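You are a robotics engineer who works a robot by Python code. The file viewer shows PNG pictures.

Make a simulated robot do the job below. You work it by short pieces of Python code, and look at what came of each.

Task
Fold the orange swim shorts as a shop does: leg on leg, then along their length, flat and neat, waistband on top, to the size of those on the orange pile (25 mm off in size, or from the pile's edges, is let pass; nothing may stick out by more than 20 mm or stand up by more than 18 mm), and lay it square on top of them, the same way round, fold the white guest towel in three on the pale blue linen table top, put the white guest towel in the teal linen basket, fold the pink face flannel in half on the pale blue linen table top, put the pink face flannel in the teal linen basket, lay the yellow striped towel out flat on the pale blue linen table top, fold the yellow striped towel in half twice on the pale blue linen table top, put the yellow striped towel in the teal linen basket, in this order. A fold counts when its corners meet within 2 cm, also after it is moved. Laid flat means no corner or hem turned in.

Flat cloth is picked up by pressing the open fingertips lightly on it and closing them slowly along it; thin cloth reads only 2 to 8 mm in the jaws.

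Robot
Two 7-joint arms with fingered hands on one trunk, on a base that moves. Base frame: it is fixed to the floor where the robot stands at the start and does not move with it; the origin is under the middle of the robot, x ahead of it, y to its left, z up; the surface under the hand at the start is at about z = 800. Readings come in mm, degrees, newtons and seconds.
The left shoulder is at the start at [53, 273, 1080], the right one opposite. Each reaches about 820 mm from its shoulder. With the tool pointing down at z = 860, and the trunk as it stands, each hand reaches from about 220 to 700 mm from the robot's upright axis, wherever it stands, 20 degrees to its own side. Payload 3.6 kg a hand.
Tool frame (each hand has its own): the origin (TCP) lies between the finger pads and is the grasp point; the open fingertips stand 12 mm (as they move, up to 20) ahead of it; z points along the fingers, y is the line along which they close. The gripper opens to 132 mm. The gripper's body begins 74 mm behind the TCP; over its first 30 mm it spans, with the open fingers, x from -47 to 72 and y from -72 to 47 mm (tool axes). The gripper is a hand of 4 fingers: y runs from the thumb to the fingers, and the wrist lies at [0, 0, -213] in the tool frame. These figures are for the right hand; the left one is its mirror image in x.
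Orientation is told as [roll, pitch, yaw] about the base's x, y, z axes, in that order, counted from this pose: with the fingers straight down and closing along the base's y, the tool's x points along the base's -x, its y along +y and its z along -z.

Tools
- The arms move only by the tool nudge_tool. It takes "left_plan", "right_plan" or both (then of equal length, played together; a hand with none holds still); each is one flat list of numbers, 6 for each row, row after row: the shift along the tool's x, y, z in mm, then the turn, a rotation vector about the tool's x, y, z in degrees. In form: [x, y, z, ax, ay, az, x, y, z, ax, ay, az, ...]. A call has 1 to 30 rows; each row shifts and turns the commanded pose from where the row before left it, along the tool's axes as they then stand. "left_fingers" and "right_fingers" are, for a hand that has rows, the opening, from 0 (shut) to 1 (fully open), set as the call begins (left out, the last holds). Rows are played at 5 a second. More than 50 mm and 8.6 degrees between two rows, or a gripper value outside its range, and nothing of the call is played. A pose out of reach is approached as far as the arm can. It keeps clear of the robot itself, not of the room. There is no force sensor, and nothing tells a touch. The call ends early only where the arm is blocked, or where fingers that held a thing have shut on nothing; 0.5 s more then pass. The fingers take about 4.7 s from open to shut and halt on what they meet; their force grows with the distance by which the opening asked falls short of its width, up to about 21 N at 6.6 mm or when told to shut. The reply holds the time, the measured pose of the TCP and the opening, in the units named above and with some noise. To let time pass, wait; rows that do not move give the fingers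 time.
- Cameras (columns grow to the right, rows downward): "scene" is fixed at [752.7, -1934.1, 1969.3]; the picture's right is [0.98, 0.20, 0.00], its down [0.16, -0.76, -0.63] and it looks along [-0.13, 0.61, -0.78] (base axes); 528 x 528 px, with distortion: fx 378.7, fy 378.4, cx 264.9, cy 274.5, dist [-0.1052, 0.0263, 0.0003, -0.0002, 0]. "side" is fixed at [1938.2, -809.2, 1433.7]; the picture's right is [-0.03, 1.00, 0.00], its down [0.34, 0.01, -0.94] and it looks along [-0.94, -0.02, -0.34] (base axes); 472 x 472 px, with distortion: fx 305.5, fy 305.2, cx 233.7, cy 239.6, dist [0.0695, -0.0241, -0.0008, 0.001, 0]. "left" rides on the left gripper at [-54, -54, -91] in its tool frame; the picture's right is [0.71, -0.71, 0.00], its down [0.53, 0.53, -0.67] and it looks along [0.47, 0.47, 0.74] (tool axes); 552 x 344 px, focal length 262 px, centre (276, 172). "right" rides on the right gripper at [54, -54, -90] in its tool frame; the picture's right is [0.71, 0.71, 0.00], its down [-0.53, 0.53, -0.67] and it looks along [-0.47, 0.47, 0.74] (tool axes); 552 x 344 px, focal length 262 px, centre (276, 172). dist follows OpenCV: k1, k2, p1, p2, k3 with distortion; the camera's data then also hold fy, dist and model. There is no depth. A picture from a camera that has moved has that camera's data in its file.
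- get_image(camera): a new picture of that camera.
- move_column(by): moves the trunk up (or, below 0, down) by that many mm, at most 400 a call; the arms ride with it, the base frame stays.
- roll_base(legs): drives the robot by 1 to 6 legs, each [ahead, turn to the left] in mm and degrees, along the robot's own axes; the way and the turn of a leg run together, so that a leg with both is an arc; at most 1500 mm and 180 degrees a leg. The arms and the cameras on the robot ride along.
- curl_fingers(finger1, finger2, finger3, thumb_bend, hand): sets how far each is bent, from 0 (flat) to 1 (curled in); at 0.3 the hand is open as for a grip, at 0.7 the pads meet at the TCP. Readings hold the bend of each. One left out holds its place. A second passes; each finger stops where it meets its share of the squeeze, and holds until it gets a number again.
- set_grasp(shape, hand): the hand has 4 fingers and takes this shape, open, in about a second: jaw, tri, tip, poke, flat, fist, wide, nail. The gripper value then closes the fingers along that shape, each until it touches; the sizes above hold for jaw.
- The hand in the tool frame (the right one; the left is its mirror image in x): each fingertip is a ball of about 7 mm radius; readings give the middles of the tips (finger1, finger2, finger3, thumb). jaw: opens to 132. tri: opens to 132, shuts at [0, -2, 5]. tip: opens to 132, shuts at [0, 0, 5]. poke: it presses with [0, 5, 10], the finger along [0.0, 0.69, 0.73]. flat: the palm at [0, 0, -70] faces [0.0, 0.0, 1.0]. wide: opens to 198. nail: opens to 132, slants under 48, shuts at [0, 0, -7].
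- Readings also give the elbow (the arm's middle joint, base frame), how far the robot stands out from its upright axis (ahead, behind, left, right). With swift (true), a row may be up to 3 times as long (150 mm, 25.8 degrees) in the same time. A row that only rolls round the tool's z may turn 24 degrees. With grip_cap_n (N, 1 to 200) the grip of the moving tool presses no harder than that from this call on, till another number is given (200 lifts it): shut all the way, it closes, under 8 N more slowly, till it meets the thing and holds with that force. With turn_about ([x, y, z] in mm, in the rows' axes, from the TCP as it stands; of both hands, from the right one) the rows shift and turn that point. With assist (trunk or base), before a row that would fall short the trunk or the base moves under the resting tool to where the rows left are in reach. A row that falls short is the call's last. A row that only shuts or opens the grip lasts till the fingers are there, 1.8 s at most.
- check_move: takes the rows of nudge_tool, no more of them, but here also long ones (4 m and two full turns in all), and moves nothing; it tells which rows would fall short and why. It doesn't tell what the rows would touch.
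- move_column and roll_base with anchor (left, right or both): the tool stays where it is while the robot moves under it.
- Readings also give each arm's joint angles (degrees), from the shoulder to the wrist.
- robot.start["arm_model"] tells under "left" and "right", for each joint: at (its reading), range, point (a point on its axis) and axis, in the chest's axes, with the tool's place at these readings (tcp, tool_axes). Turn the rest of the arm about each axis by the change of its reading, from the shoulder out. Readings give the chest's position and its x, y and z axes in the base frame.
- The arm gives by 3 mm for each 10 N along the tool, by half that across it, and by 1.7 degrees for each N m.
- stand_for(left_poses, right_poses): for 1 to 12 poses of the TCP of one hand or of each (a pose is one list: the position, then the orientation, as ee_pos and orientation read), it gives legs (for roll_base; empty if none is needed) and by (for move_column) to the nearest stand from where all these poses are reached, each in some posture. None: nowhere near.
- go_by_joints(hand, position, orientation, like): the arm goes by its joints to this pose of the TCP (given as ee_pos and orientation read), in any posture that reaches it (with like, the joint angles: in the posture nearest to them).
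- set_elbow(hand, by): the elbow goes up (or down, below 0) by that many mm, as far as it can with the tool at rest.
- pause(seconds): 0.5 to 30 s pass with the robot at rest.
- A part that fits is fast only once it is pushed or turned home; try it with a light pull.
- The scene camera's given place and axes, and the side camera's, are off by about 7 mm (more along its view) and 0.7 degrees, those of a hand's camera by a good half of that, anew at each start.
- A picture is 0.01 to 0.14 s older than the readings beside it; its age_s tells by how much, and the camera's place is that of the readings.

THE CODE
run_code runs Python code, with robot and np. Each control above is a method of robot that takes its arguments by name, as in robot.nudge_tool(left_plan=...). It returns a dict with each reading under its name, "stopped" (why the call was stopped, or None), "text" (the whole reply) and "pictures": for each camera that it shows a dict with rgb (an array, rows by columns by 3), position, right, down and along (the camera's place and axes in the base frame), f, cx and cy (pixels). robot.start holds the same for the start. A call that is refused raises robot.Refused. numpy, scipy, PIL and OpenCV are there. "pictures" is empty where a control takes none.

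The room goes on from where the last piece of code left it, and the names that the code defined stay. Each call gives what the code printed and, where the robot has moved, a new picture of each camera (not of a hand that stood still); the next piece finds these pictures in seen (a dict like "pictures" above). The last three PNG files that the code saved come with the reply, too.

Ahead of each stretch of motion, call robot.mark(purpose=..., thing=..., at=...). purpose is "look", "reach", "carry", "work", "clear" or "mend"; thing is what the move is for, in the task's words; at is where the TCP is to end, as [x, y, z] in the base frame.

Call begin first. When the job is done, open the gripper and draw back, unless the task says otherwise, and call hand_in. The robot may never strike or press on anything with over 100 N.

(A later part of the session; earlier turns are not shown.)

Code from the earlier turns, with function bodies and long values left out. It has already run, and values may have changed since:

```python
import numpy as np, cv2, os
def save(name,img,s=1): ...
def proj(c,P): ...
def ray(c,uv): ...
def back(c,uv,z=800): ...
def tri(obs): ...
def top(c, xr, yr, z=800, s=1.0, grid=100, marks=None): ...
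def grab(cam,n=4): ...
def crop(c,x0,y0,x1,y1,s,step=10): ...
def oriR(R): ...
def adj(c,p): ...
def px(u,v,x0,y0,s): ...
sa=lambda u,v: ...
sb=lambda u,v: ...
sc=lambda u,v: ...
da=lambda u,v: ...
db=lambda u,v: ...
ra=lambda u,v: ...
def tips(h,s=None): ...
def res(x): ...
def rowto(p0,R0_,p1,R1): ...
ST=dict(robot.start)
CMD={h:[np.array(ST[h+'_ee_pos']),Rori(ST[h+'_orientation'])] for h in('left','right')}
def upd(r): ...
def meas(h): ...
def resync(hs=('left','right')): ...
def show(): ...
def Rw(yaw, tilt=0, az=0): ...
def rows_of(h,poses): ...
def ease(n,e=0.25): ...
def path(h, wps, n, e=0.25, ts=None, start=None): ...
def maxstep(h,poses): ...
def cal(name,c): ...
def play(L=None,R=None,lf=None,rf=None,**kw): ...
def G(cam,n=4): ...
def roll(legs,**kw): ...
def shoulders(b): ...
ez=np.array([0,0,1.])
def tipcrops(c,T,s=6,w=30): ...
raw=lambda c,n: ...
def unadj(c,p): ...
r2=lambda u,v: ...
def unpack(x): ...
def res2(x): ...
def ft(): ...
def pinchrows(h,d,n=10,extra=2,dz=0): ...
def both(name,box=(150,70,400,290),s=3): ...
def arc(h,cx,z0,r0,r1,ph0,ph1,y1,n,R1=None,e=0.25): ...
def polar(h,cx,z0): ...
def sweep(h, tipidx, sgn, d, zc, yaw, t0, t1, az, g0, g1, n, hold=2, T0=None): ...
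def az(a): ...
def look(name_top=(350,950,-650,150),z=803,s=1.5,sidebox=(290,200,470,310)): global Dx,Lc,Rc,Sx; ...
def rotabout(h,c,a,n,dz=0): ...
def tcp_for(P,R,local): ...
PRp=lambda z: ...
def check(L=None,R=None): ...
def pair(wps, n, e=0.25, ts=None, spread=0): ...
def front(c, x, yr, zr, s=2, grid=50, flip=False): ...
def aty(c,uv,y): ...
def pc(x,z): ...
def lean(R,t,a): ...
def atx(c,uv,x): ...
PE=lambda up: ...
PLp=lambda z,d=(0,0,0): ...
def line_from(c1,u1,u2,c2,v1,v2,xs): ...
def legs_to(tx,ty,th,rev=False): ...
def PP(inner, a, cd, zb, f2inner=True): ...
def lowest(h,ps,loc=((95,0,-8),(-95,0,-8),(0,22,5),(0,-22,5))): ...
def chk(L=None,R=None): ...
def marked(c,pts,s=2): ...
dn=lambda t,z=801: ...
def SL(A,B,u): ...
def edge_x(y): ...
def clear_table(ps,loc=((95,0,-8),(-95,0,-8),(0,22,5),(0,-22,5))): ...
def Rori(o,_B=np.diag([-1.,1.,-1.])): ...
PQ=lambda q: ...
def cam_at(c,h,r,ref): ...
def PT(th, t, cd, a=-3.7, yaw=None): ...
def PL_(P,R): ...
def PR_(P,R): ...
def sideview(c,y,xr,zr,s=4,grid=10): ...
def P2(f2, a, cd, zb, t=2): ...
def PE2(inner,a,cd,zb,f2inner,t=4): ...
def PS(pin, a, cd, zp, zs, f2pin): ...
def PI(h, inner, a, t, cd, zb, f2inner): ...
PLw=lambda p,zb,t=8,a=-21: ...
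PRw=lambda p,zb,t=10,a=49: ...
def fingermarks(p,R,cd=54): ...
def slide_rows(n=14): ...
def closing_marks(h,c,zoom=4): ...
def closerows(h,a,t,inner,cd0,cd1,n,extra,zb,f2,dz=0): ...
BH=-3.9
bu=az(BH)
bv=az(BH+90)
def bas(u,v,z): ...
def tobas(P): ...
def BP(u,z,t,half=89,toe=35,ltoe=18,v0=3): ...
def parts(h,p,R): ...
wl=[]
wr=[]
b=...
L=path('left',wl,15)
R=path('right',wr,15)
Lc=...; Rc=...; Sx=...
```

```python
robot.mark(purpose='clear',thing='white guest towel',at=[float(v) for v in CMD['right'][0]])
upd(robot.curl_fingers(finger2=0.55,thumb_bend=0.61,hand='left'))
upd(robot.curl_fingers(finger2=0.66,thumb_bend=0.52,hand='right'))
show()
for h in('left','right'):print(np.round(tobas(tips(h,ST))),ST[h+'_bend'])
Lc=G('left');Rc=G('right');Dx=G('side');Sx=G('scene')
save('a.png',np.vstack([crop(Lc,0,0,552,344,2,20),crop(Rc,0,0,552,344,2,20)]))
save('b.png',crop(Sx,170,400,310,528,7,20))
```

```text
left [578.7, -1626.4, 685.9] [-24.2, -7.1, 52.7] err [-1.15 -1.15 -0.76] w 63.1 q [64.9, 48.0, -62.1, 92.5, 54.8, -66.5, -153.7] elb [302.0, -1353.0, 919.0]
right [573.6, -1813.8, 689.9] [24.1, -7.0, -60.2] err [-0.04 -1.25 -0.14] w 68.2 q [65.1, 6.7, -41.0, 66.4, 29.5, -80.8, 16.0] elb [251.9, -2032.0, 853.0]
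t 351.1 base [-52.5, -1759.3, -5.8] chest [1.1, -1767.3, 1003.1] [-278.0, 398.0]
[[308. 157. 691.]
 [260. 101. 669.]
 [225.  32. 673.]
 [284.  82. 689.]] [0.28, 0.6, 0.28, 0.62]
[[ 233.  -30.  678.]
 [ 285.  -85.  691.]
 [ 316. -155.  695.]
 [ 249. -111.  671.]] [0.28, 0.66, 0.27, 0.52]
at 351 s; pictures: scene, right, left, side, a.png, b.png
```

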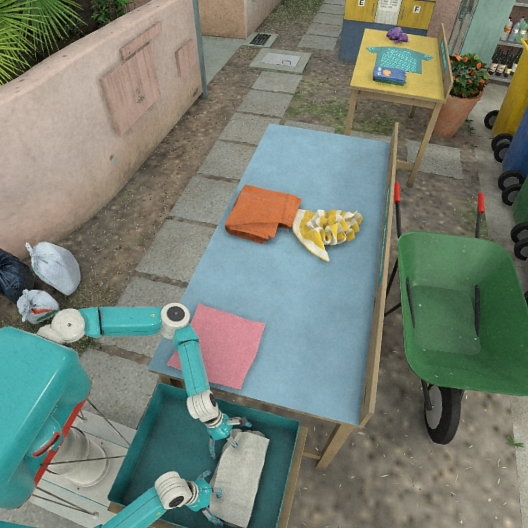

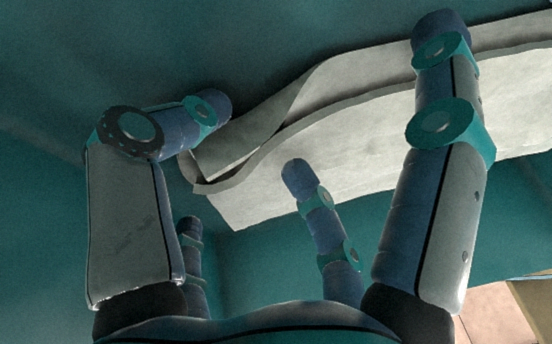

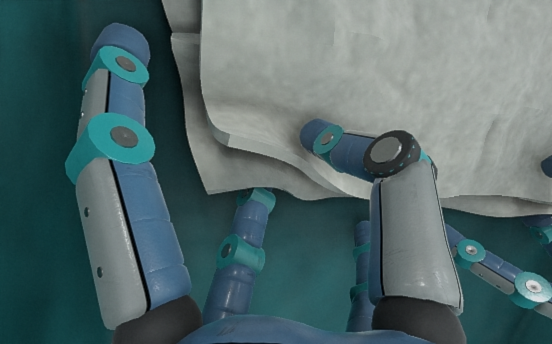

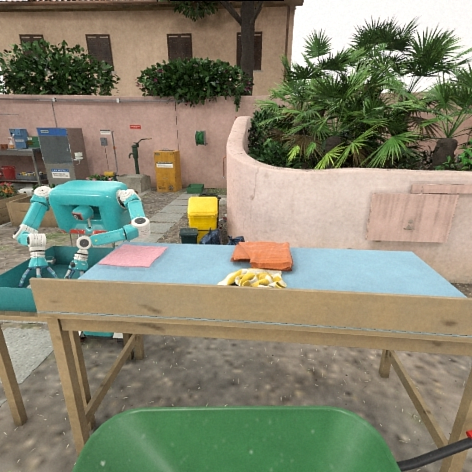

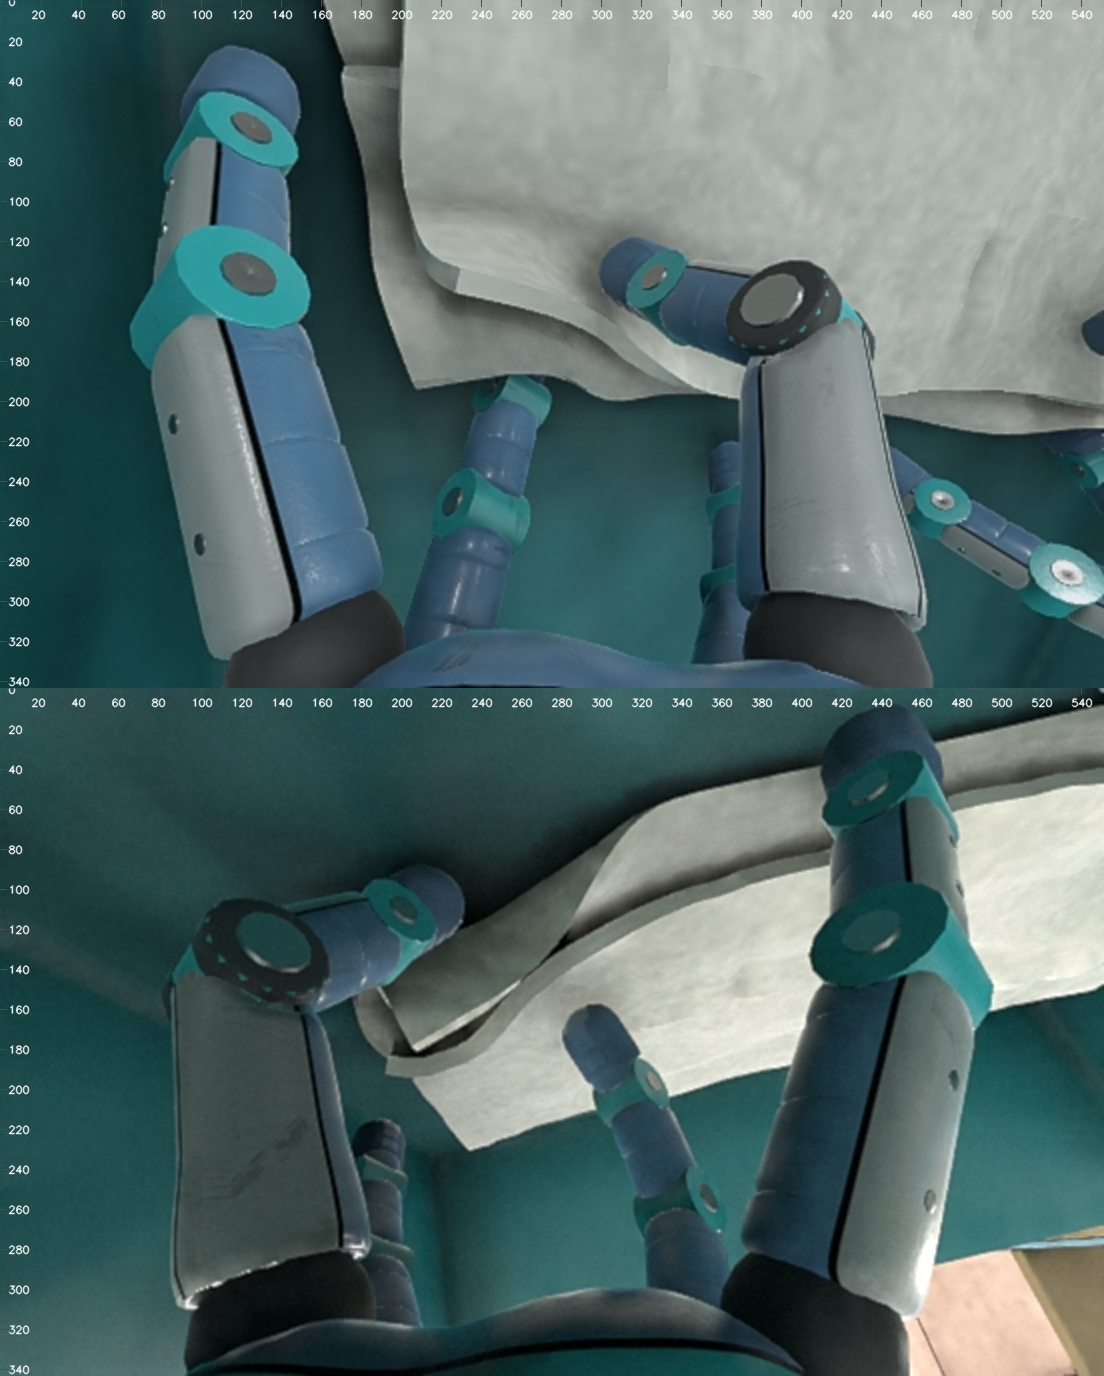

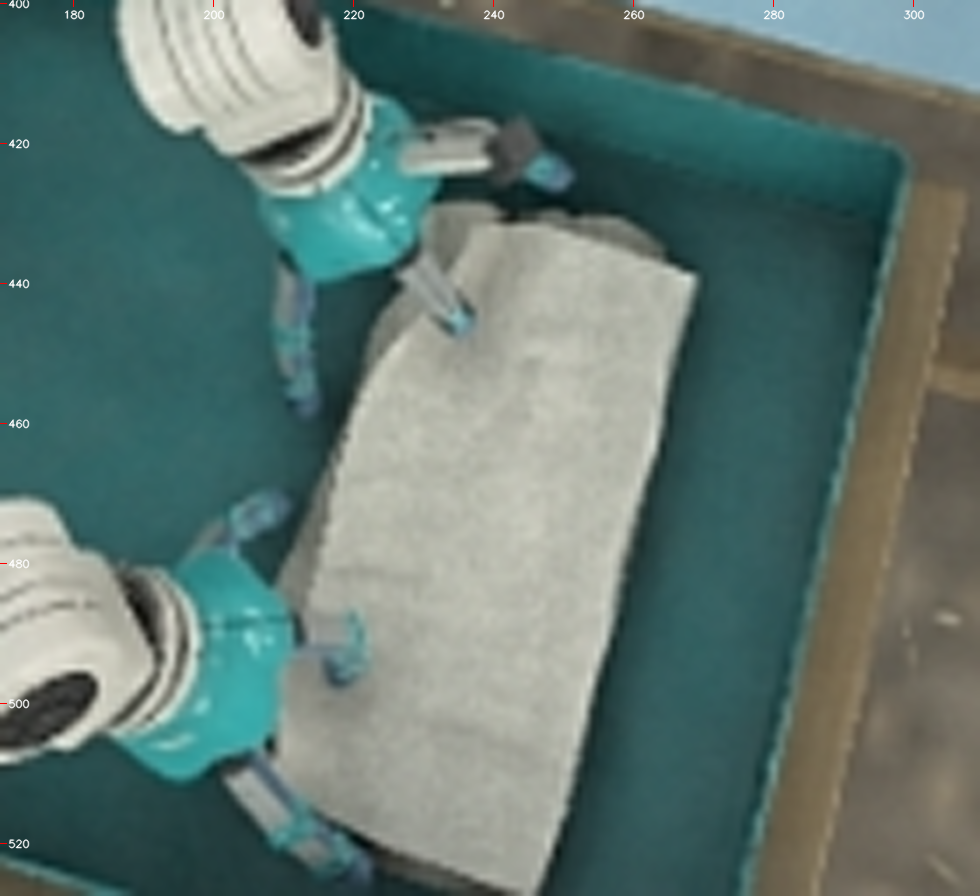

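```python
pL,RL_=CMD['left'];pR,RR_=CMD['right']
L=path('left',[(pL-bu*8+bv*2+ez*1.5,None),(pL-bu*26+bv*6+ez*2,None)],6)
R=path('right',[(pR-bu*8-bv*2-ez*0.5,None),(pR-bu*26-bv*6-ez*1,None)],6)
robot.mark(purpose='clear',thing='white guest towel',at=[float(v) for v in R[-1][0]])
play(L,R);show()
for h in('left','right'):print(np.round(tobas(tips(h,ST))),ST[h+'_bend'])
Lc=G('left');Rc=G('right');Dx=G('side');Sx=G('scene')
save('a.png',np.vstack([crop(Lc,0,0,552,344,2,20),crop(Rc,0,0,552,344,2,20)]))
save('b.png',crop(Sx,170,400,310,528,7,20))
```

```text
left [553.7, -1619.4, 688.5] [-24.4, -7.1, 52.5] err [-0.62 -1.9  -0.16] w 63.1 q [62.9, 51.2, -61.9, 99.7, 53.4, -67.6, -150.3] elb [291.9, -1335.1, 919.2]
right [547.1, -1818.8, 689.0] [24.3, -7.0, -60.4] err [-0.19 -2.03 -0.04] w 68.4 q [61.0, 8.8, -41.9, 75.9, 27.9, -84.8, 19.1] elb [240.9, -2047.9, 835.0]
t 352.9 base [-52.5, -1759.3, -5.8] chest [1.1, -1767.3, 1003.1] [-278.0, 398.0]
[[282. 162. 694.]
 [232. 107. 669.]
 [199.  38. 676.]
 [258.  87. 692.]] [0.28, 0.58, 0.28, 0.62]
[[ 207.  -37.  677.]
 [ 258.  -92.  690.]
 [ 290. -162.  694.]
 [ 223. -118.  670.]] [0.28, 0.66, 0.27, 0.52]
at 353 s; pictures: scene, right, left, side, a.png, b.png
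```

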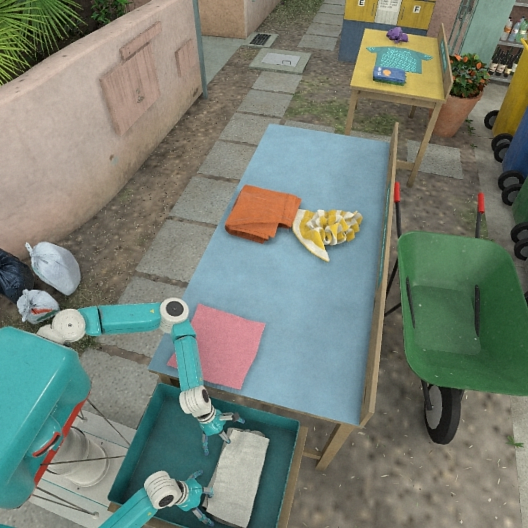

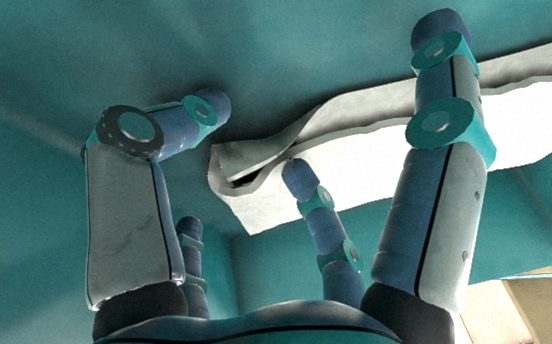

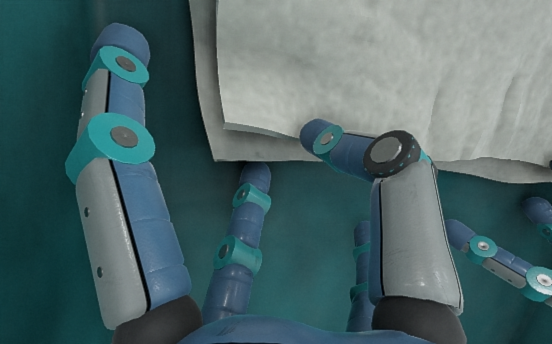

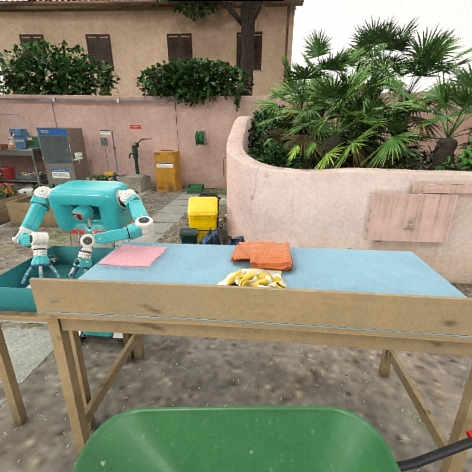

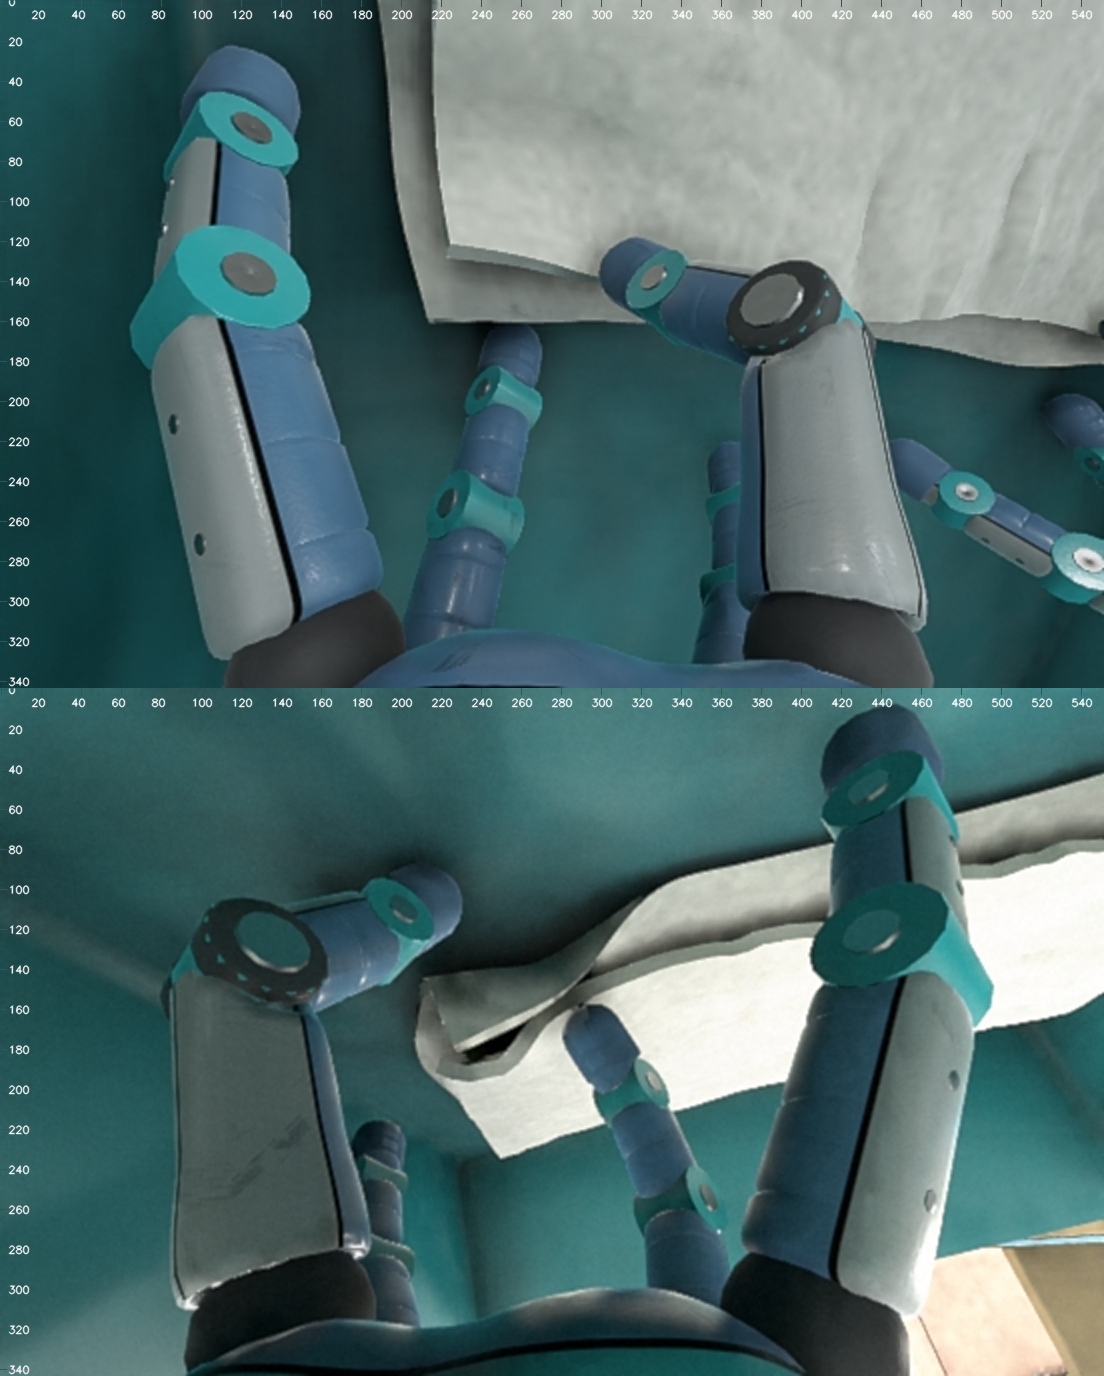

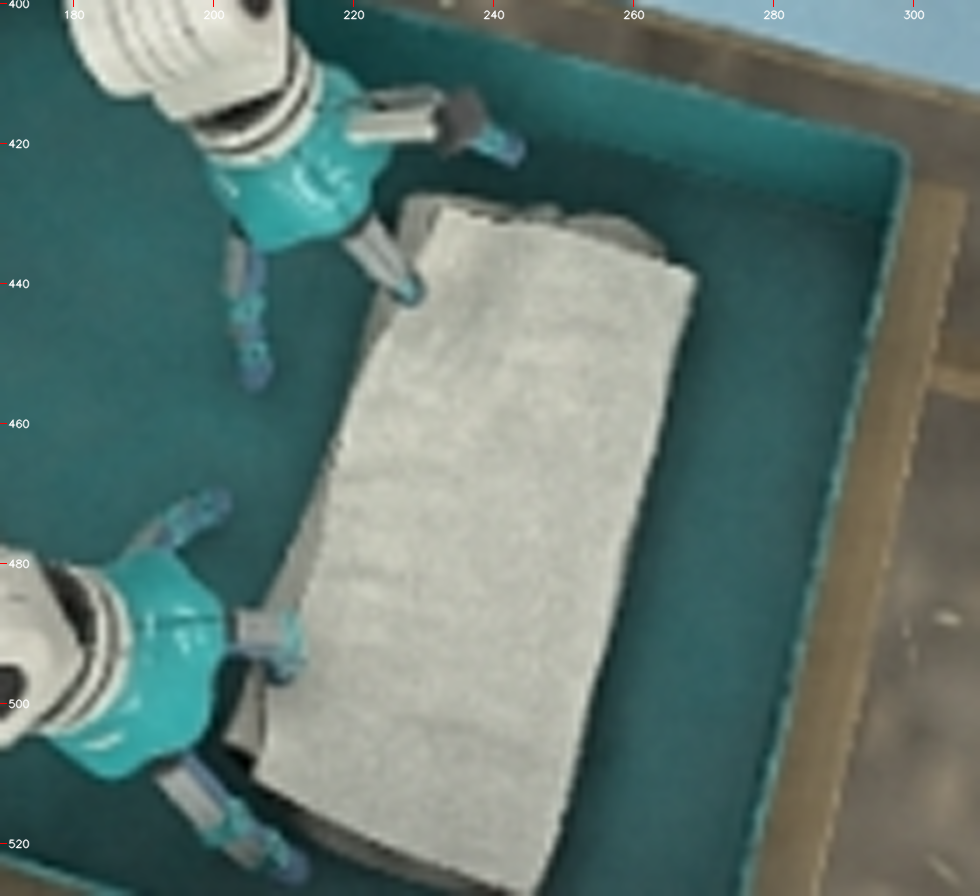

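```python
tL=tri([(Lc,(223,122)),(Sx,(232.5,429.3))]);fL_=tri([(Lc,(213,160)),(Sx,(228,427.5))]);print(np.round(tobas(tL[0]),1),tL[1],np.round(tobas(fL_[0]),1),fL_[1])
for z in (672,676,680,684,688):print(z,np.round(tobas(back(Lc,[(223,122),(213,160)],z))[:,:2],1).tolist(),np.round(tobas(back(Sx,[(232.5,429.3),(228,427.5)],z))[:,:2],1).tolist())
tR=tri([(Rc,(232,194)),(Sx,(206,510))]);fR_=tri([(Rc,(226,178)),(Sx,(202,504.5))]);print(np.round(tobas(tR[0]),1),tR[1],np.round(tobas(fR_[0]),1),fR_[1])
print(tobas(Lc['position']),tobas(Rc['position']),tobas(Sx['position']))
save('a.png',crop(Rc,180,90,380,250,6,10));save('b.png',crop(Lc,170,0,370,200,5,10));save('c.png',crop(Sx,190,410,280,528,9,10))
```

```text
[263.2 126.2 669.2] [6.3, 6.3] [249.8 126.5 688. ] [7.2, 7.2]
672 [[257.3, 126.2], [238.4, 129.8]] [[270.0, 125.3], [253.7, 126.8]]
676 [[257.8, 126.3], [239.6, 129.8]] [[270.6, 124.3], [254.3, 125.8]]
680 [[258.4, 126.4], [240.8, 129.8]] [[271.2, 123.3], [254.9, 124.8]]
684 [[259.0, 126.5], [241.9, 129.8]] [[271.8, 122.3], [255.6, 123.8]]
688 [[259.6, 126.7], [243.1, 129.8]] [[272.3, 121.3], [256.2, 122.8]]
[ 270.9 -128.1  687.8] [0.2, 0.2] [ 253.1 -121.4  687. ] [3.9, 3.9]
[275.57 129.75 798.43] [140.47 -96.09 741.92] [ 459.22 -199.98 1967.16]
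at 353 s; pictures: a.png, b.png, c.png
```

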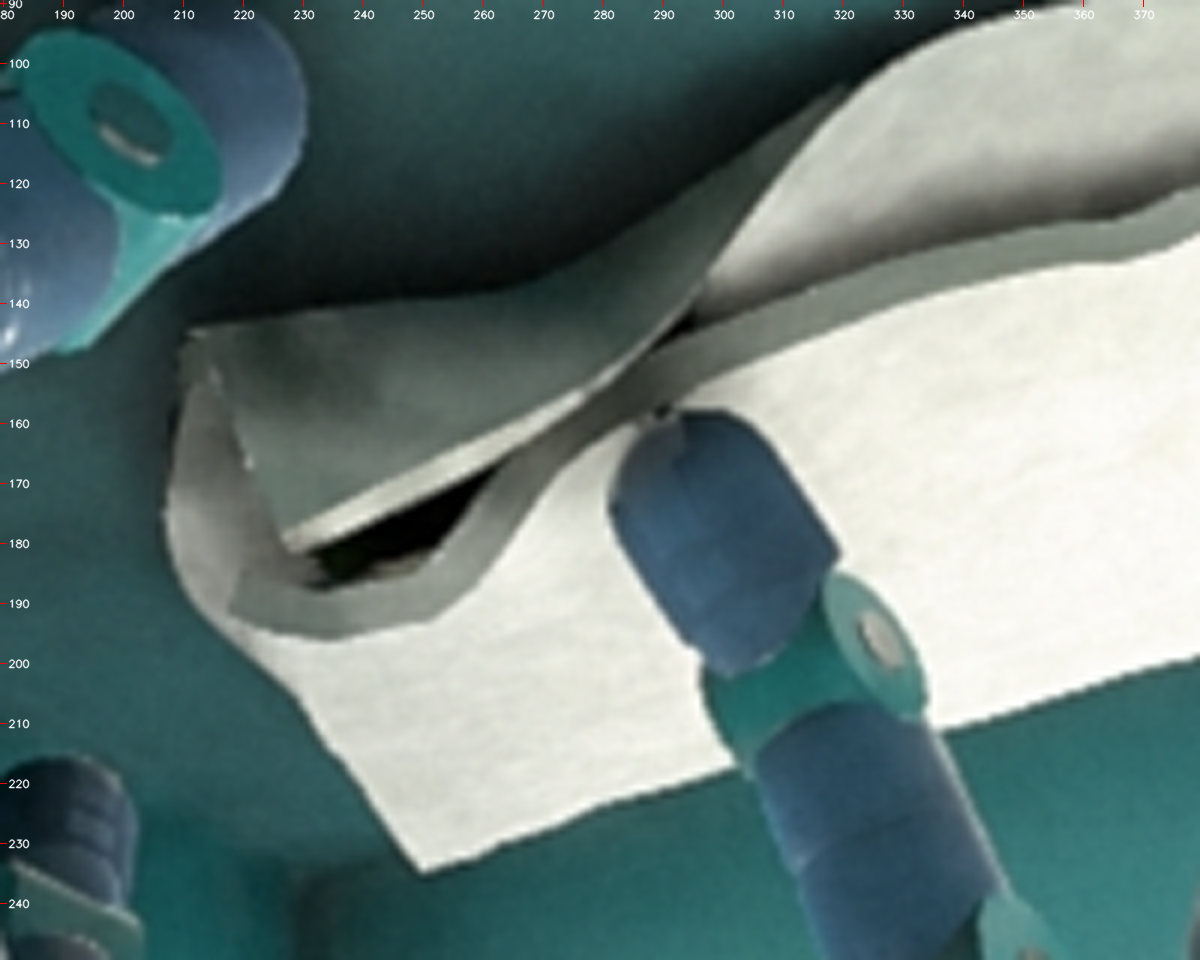

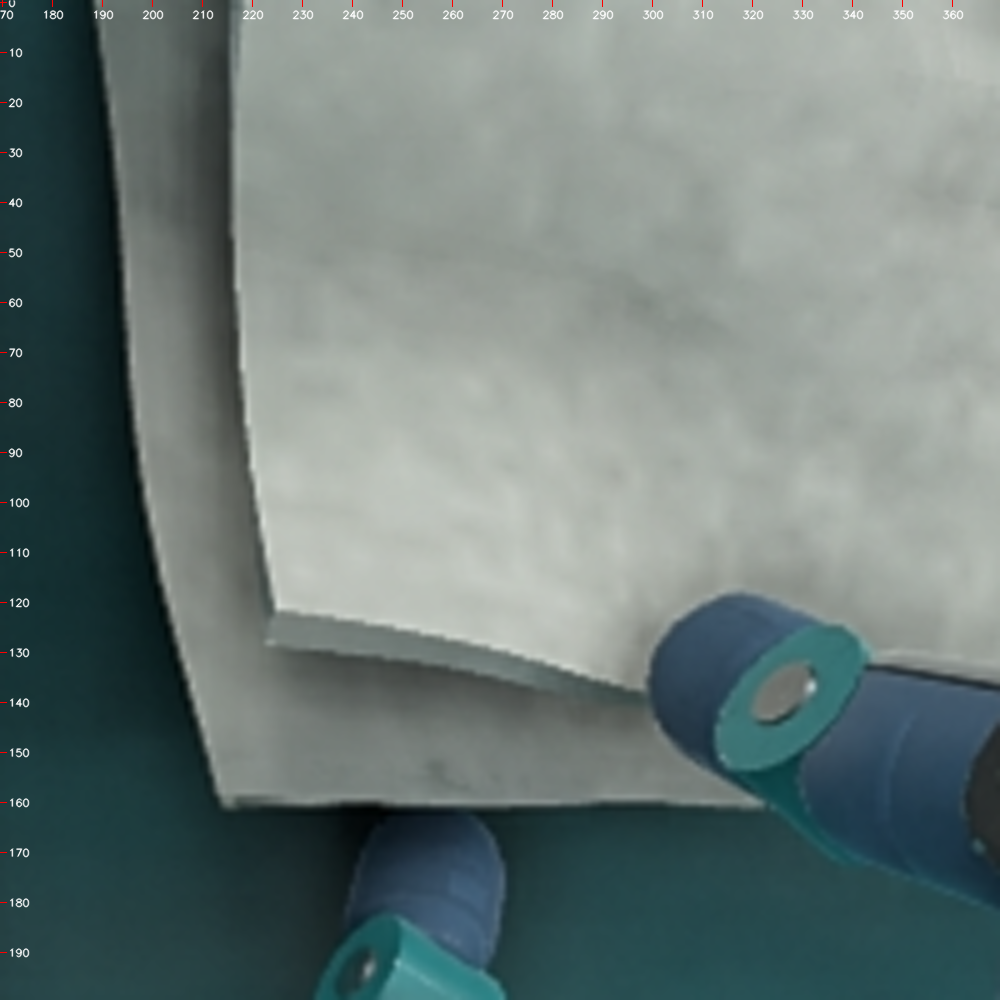

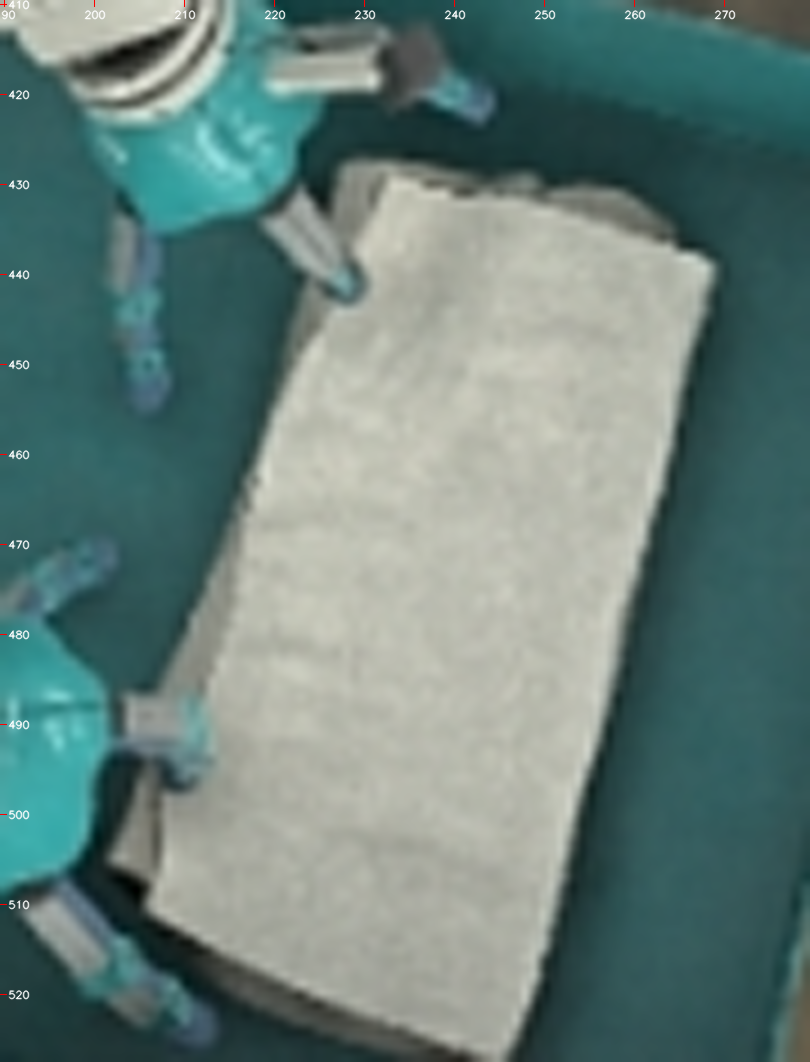

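```python
print('R fold low',[np.round(tobas(back(Rc,[(211,145)],z))[:2],1).tolist() for z in(660,664,668)])
tR=tri([(Rc,(218,190)),(Sx,(206,510.5))]);print('R top',np.round(tobas(tR[0]),1),tR[1])
oL=np.array(ST['left_fingertips'][1]);oR=np.array(ST['right_fingertips'][3]);print(oL,oR)
def PT(h,u,v,zb,t=22,toe=47,ltoe=35):
    if h=='left':R=lean(Rw(BH-toe+90),t,BH-ltoe);return (tcp_for(bas(u,v,zb+7),R,oL),R)
    R=lean(Rw(BH+toe-90),t,BH+ltoe);return (tcp_for(bas(u,v,zb+7),R,oR),R)
def parts2(h,p,R):
    s=-1 if h=='left' else 1;F=np.array(ST[h+'_fingertips'])
    L={'f1':F[0],'f2':F[1],'f3':F[2],'th':F[3],'cam':(54*s,-54,-90),'body':(0,0,-74),'body2':(0,0,-114),'wr':(0,0,-213)}
    return {k:np.round(tobas(p+R@np.array(v,float))).tolist() for k,v in L.items()}
print(parts2('left',*PT('left',258,120,672)));print(parts2('right',*PT('right',262,-124,672)))
```

```text
R fold low [[261.8, -133.6], [255.9, -131.8], [249.9, -130.0]]
R top [ 270.  -132.1  684.4] [2.8, 2.8]
[ 0.6 17.5 13.3] [ -0.1 -35.1   5. ]
{'f1': [321.0, 162.0, 700.0], 'f2': [258.0, 120.0, 679.0], 'f3': [212.0, 59.0, 688.0], 'th': [281.0, 94.0, 700.0], 'cam': [310.0, 131.0, 805.0], 'body': [243.0, 127.0, 766.0], 'body2': [230.0, 136.0, 803.0], 'wr': [200.0, 157.0, 895.0]}
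{'f1': [230.0, -48.0, 687.0], 'f2': [292.0, -91.0, 697.0], 'f3': [338.0, -152.0, 698.0], 'th': [262.0, -124.0, 679.0], 'cam': [182.0, -120.0, 756.0], 'body': [260.0, -117.0, 765.0], 'body2': [247.0, -125.0, 802.0], 'wr': [217.0, -147.0, 894.0]}
at 353 s; pictures: none, as the robot has not moved
```

```python
oL=np.array([0.3,31.,5.])
def PT(h,u,v,zb,t=20,toe=47,ltoe=27):
    if h=='left':R=lean(Rw(BH-toe+90),t,BH-ltoe);return (tcp_for(bas(u,v,zb+7),R,oL),R)
    R=lean(Rw(BH+toe-90),t,BH+ltoe);return (tcp_for(bas(u,v,zb+7),R,oR),R)
pL,RL_=CMD['left'];pR,RR_=CMD['right']
a=PT('left',274,112,700);b=PT('right',286,-118,700)
L=path('left',[(pL-bu*2+ez*28,SL(RL_,a[1],0.3)),a],7);R=path('right',[(pR-bu*2+ez*28,SL(RR_,b[1],0.3)),b],7)
print(parts2('left',*a),parts2('right',*b))
if check(L,R):
    robot.mark(purpose='work',thing='white guest towel',at=[float(v) for v in b[0]])
    play(L,R);show()
    for h in('left','right'):print(np.round(tobas(tips(h,ST))),ST[h+'_bend'],ST[h+'_fingertips'])
    Lc1=Lc;Rc1=Rc
    Lc=G('left');Rc=G('right');Dx=G('side');Sx=G('scene')
    save('a.png',np.vstack([crop(Lc,0,0,552,344,2,20),crop(Rc,0,0,552,344,2,20)]))
```

```text
{'f1': [347.0, 143.0, 727.0], 'f2': [285.0, 101.0, 704.0], 'f3': [239.0, 39.0, 709.0], 'th': [308.0, 74.0, 723.0], 'cam': [337.0, 104.0, 830.0], 'body': [270.0, 103.0, 791.0], 'body2': [258.0, 109.0, 829.0], 'wr': [227.0, 124.0, 922.0]} {'f1': [255.0, -41.0, 711.0], 'f2': [317.0, -84.0, 723.0], 'f3': [362.0, -146.0, 728.0], 'th': [286.0, -118.0, 707.0], 'cam': [207.0, -109.0, 784.0], 'body': [284.0, -105.0, 793.0], 'body2': [272.0, -112.0, 830.0], 'wr': [242.0, -127.0, 923.0]}
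left n 7 max step 19.7 2.2
right n 7 max step 21.6 2.1
left hand would fall short: row 6, 7 (row 6: joint 7 at its end (1 is at the shoulder); short by 4.0 mm and 0.0 degrees; another posture of the arm reaches the last pose; with assist the robot looks for a place from which the rows are in reach)
at 353 s; pictures: scene, side
```

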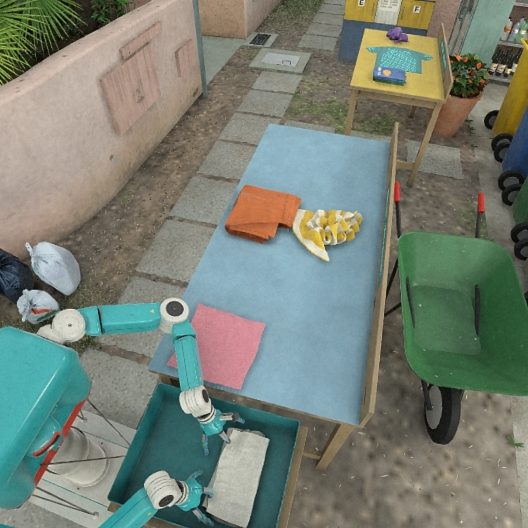

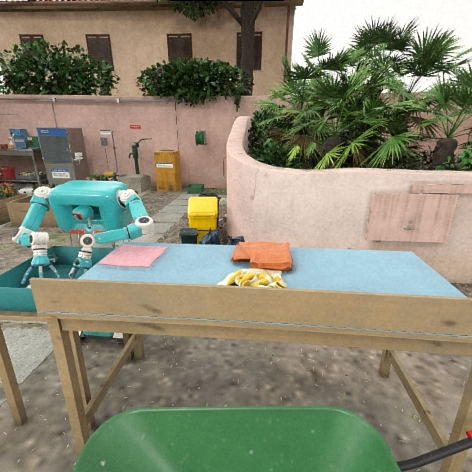

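```python
PTL=lambda u,v,zb:PT('left',u,v,zb,t=20,toe=38,ltoe=26)
PTR=lambda u,v,zb:PT('right',u,v,zb,t=20,toe=43,ltoe=27)
a=PTL(274,112,700);b=PTR(286,-118,700)
L=path('left',[(pL-bu*2+ez*28,SL(RL_,a[1],0.3)),a],7);R=path('right',[(pR-bu*2+ez*28,SL(RR_,b[1],0.3)),b],7)
if check(L,R):
    robot.mark(purpose='work',thing='white guest towel',at=[float(v) for v in b[0]])
    play(L,R);show()
    for h in('left','right'):print(np.round(tobas(tips(h,ST))),ST[h+'_bend'],ST[h+'_fingertips'])
    Lc1=Lc;Rc1=Rc
    Lc=G('left');Rc=G('right');Dx=G('side');Sx=G('scene')
    save('a.png',np.vstack([crop(Lc,0,0,552,344,2,20),crop(Rc,0,0,552,344,2,20)]))
```

```text
left n 7 max step 20.4 1.1
right n 7 max step 22.0 1.6
every row is in reach
left [608.1, -1629.9, 721.4] [-19.7, -4.0, 48.6] err [-1.09 -1.29 -0.69] w 63.1 q [74.4, 46.7, -65.2, 81.0, 70.5, -67.6, -166.2] elb [323.2, -1375.0, 957.0]
right [608.7, -1820.7, 723.4] [19.1, -5.2, -51.8] err [-0.34 -1.27  0.17] w 68.4 q [76.2, 4.9, -36.5, 48.5, 39.6, -80.1, -0.8] elb [274.9, -2008.9, 907.8]
t 355.6 base [-52.5, -1759.3, -5.8] chest [1.2, -1767.3, 1002.7] [-278.0, 398.0]
[[341. 152. 723.]
 [262. 121. 692.]
 [250.  34. 713.]
 [312.  79. 723.]] [0.28, 0.42, 0.28, 0.61] [[-75.2, 0.1, 4.1], [-0.3, 49.7, 13.1], [75.2, 0.5, 3.6], [0.4, -22.3, 6.4]]
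[[ 259.  -41.  713.]
 [ 319.  -88.  723.]
 [ 360. -153.  726.]
 [ 286. -119.  707.]] [0.28, 0.66, 0.27, 0.52] [[74.9, 0.4, 3.6], [-0.4, 13.4, 5.0], [-76.2, 0.1, 4.3], [-0.1, -35.1, 5.0]]
at 356 s; pictures: scene, right, left, side, a.png
```

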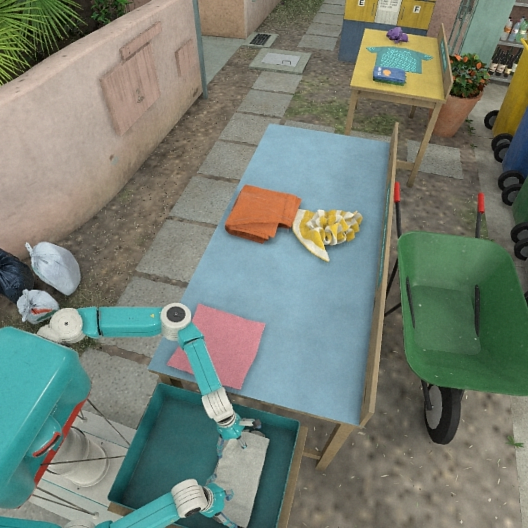

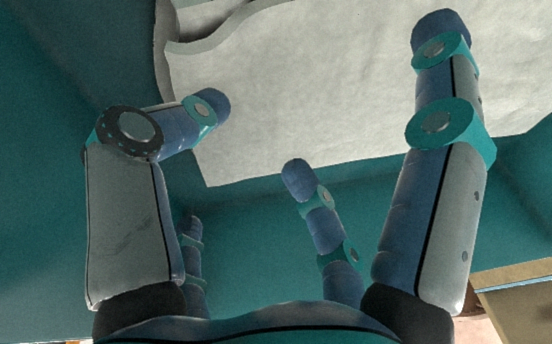

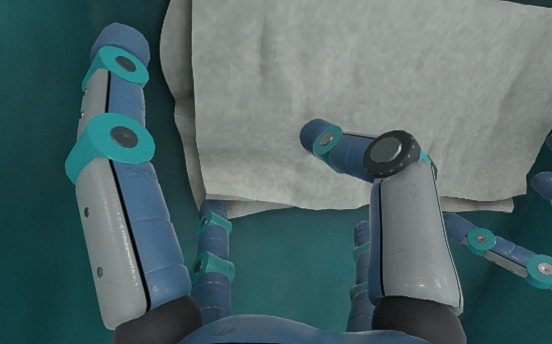

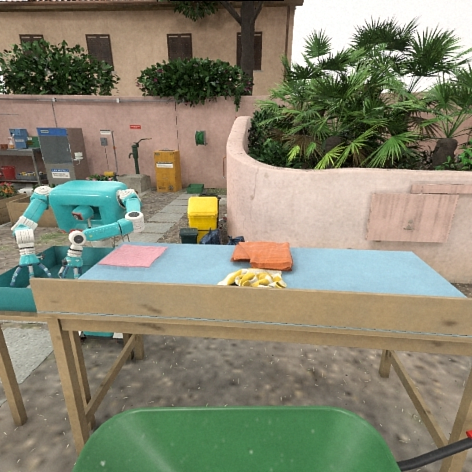

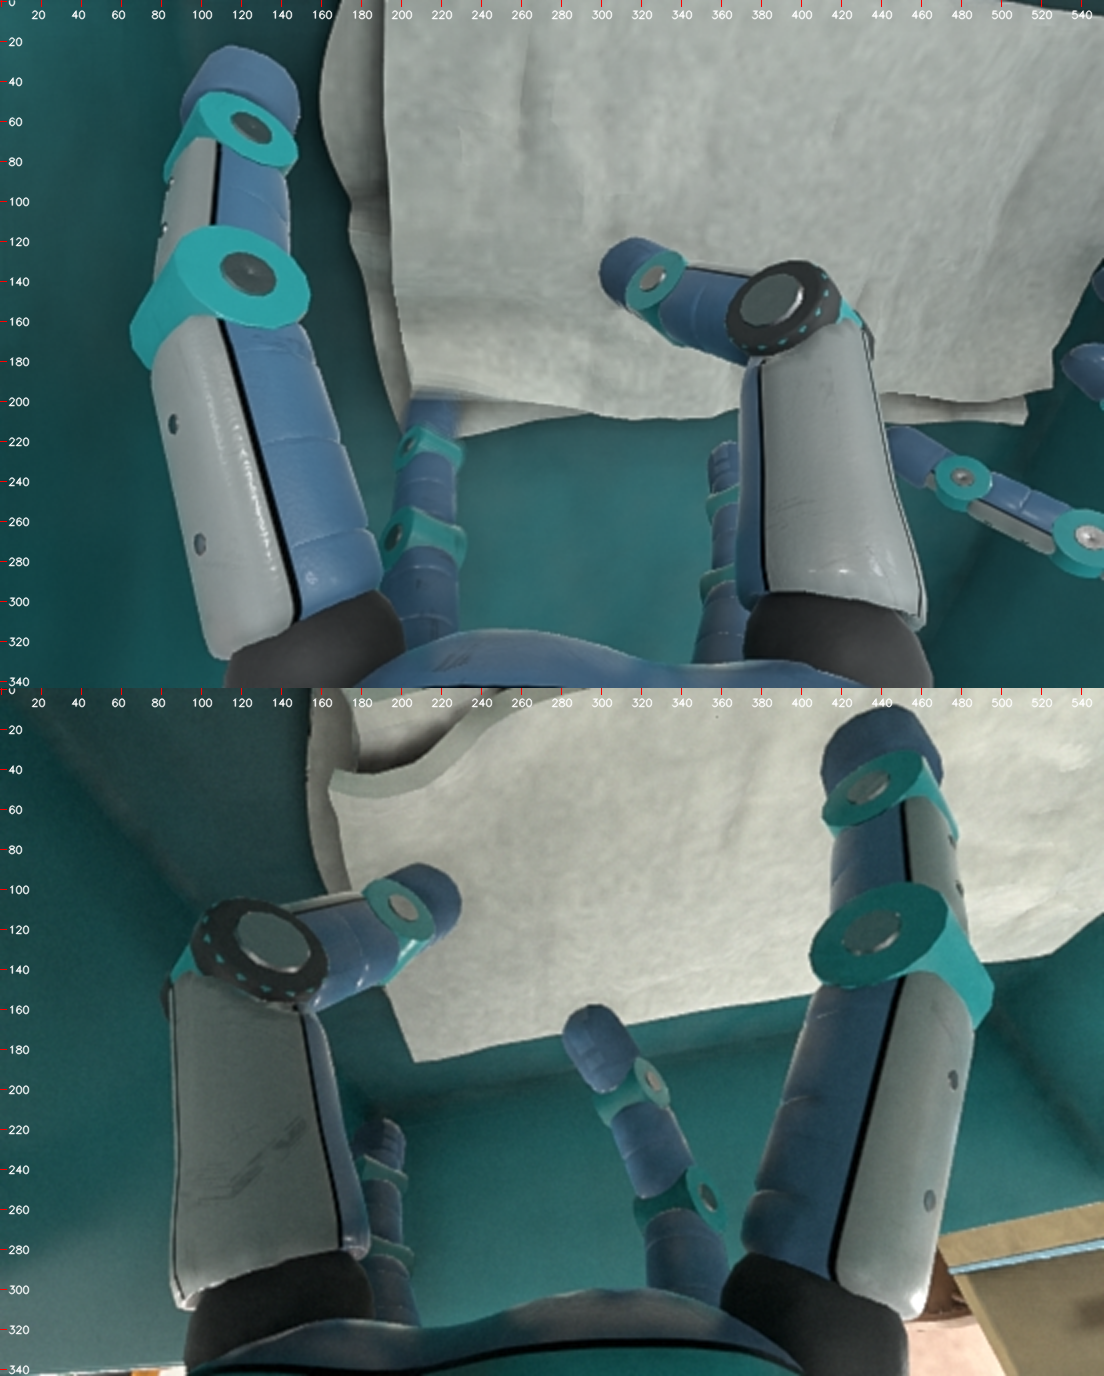

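```python
Lc=G('left');Sx=G('scene');Rc=G('right')
save('a.png',crop(Lc,150,110,330,290,6,10));save('b.png',crop(Sx,190,400,280,528,8,10))
print(np.round(proj(Lc,tips('left',ST)),1))
print(tobas(Lc['position']))
```

```text
[[118.5  44.8]
 [217.5 201.9]
 [366.3 233.9]
 [316.2 135.4]]
[342.64 119.69 827.11]
at 356 s; pictures: a.png, b.png
```

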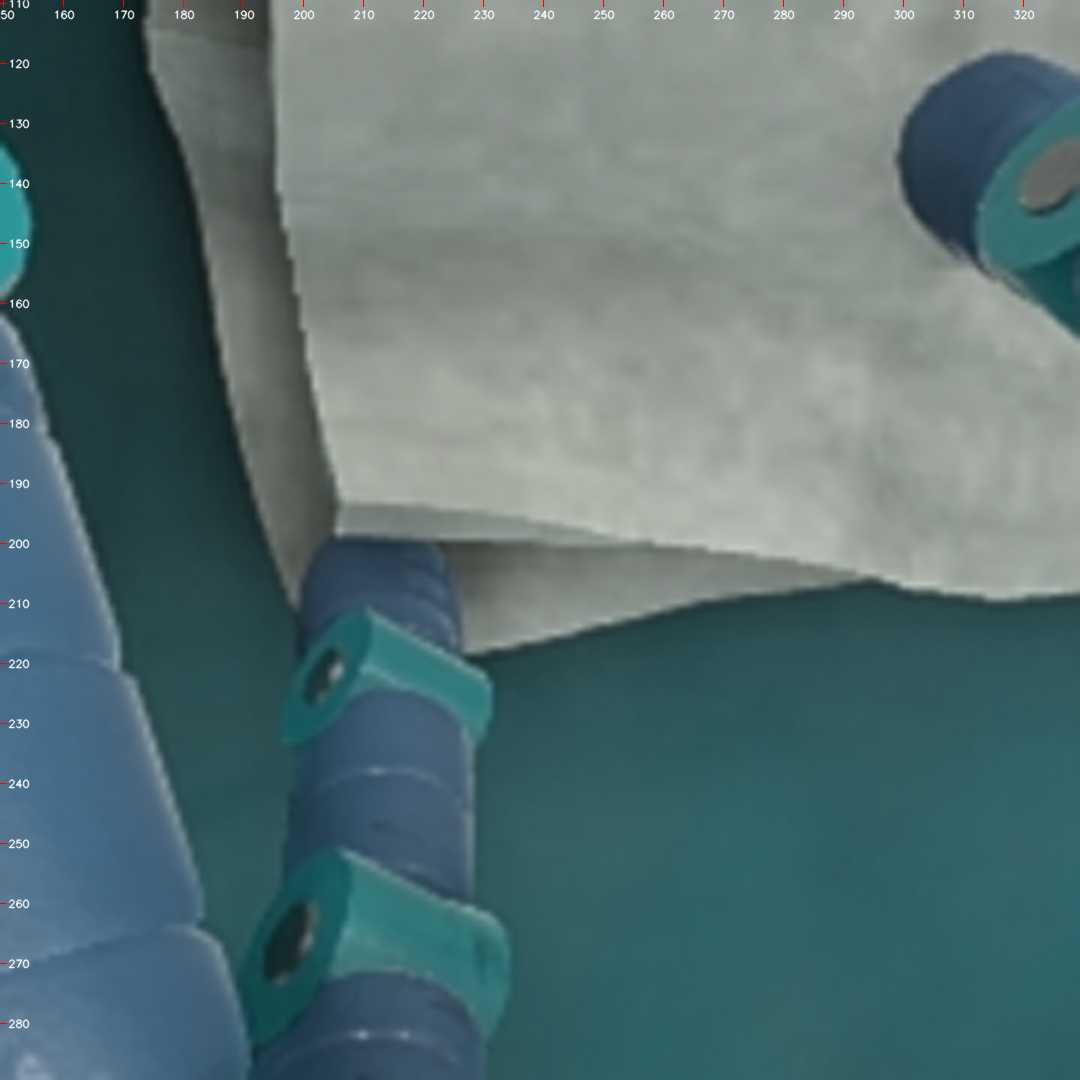

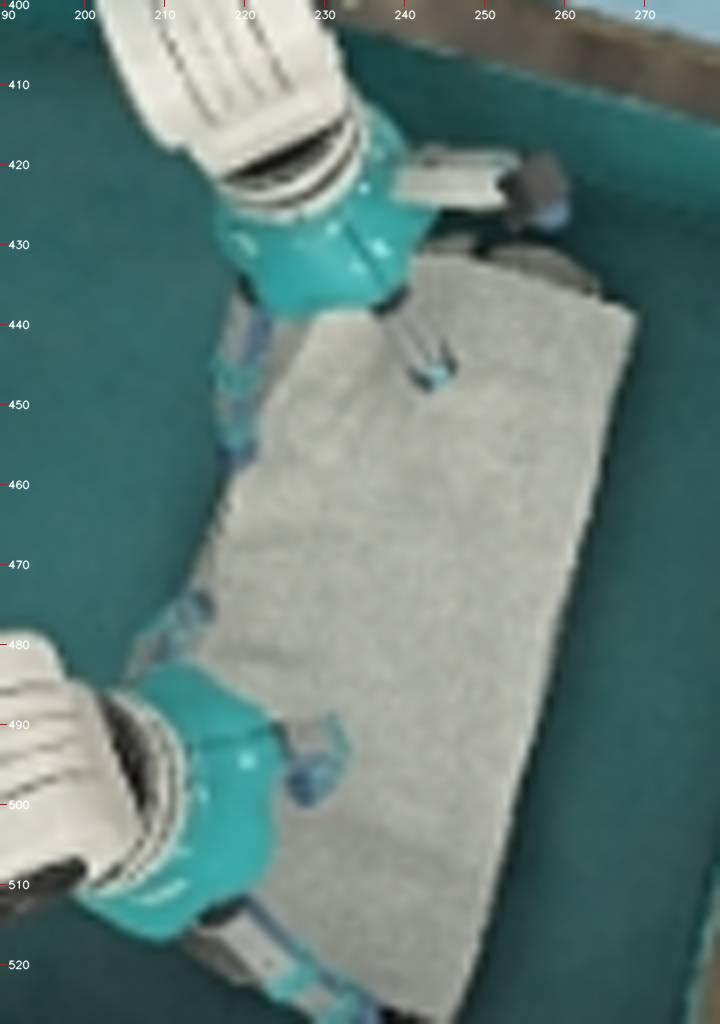

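```python
oL=np.array([-0.3,52,13.])
pL,RL_=CMD['left'];d=-az(BH-25)
a=PTL(276,112,703)
L=path('left',[(pL+d*17+ez*3,None),(pL+d*20+ez*24,None),(a[0]+ez*5,a[1]),a],10)
if check(L,None):
    robot.mark(purpose='mend',thing='white guest towel',at=[float(v) for v in a[0]])
    play(L,None);show()
    for h in('left',):print(np.round(tobas(tips(h,ST))),ST[h+'_bend'],ST[h+'_fingertips'])
    Lc2=Lc
    Lc=G('left');Sx=G('scene')
    save('a.png',crop(Lc,0,0,552,344,2,20))
```

```text
left n 10 max step 13.8 0.0
every row is in reach
left [622.2, -1642.2, 738.8] [-19.7, -4.1, 48.8] err [-0.77 -0.96 -0.79] w 63.1 q [90.8, 47.2, -88.8, 76.9, 86.6, -55.2, -164.8] elb [336.9, -1398.0, 1028.0]
right [609.1, -1821.1, 723.7] [19.1, -5.2, -51.7] err [ 0.06 -1.67  0.47] w 68.4 q [76.3, 5.0, -36.5, 48.5, 39.7, -80.2, -0.9] elb [276.0, -2008.8, 908.1]
t 358.5 base [-52.5, -1759.3, -5.7] chest [1.0, -1767.3, 1002.5] [-278.0, 398.0]
[[356. 141. 740.]
 [280. 106. 713.]
 [265.  22. 730.]
 [327.  68. 740.]] [0.28, 0.46, 0.28, 0.61] [[-75.2, 0.1, 4.1], [0.4, 44.8, 11.0], [75.2, 0.5, 3.6], [0.4, -22.3, 6.4]]
at 359 s; pictures: scene, left, side, a.png
```

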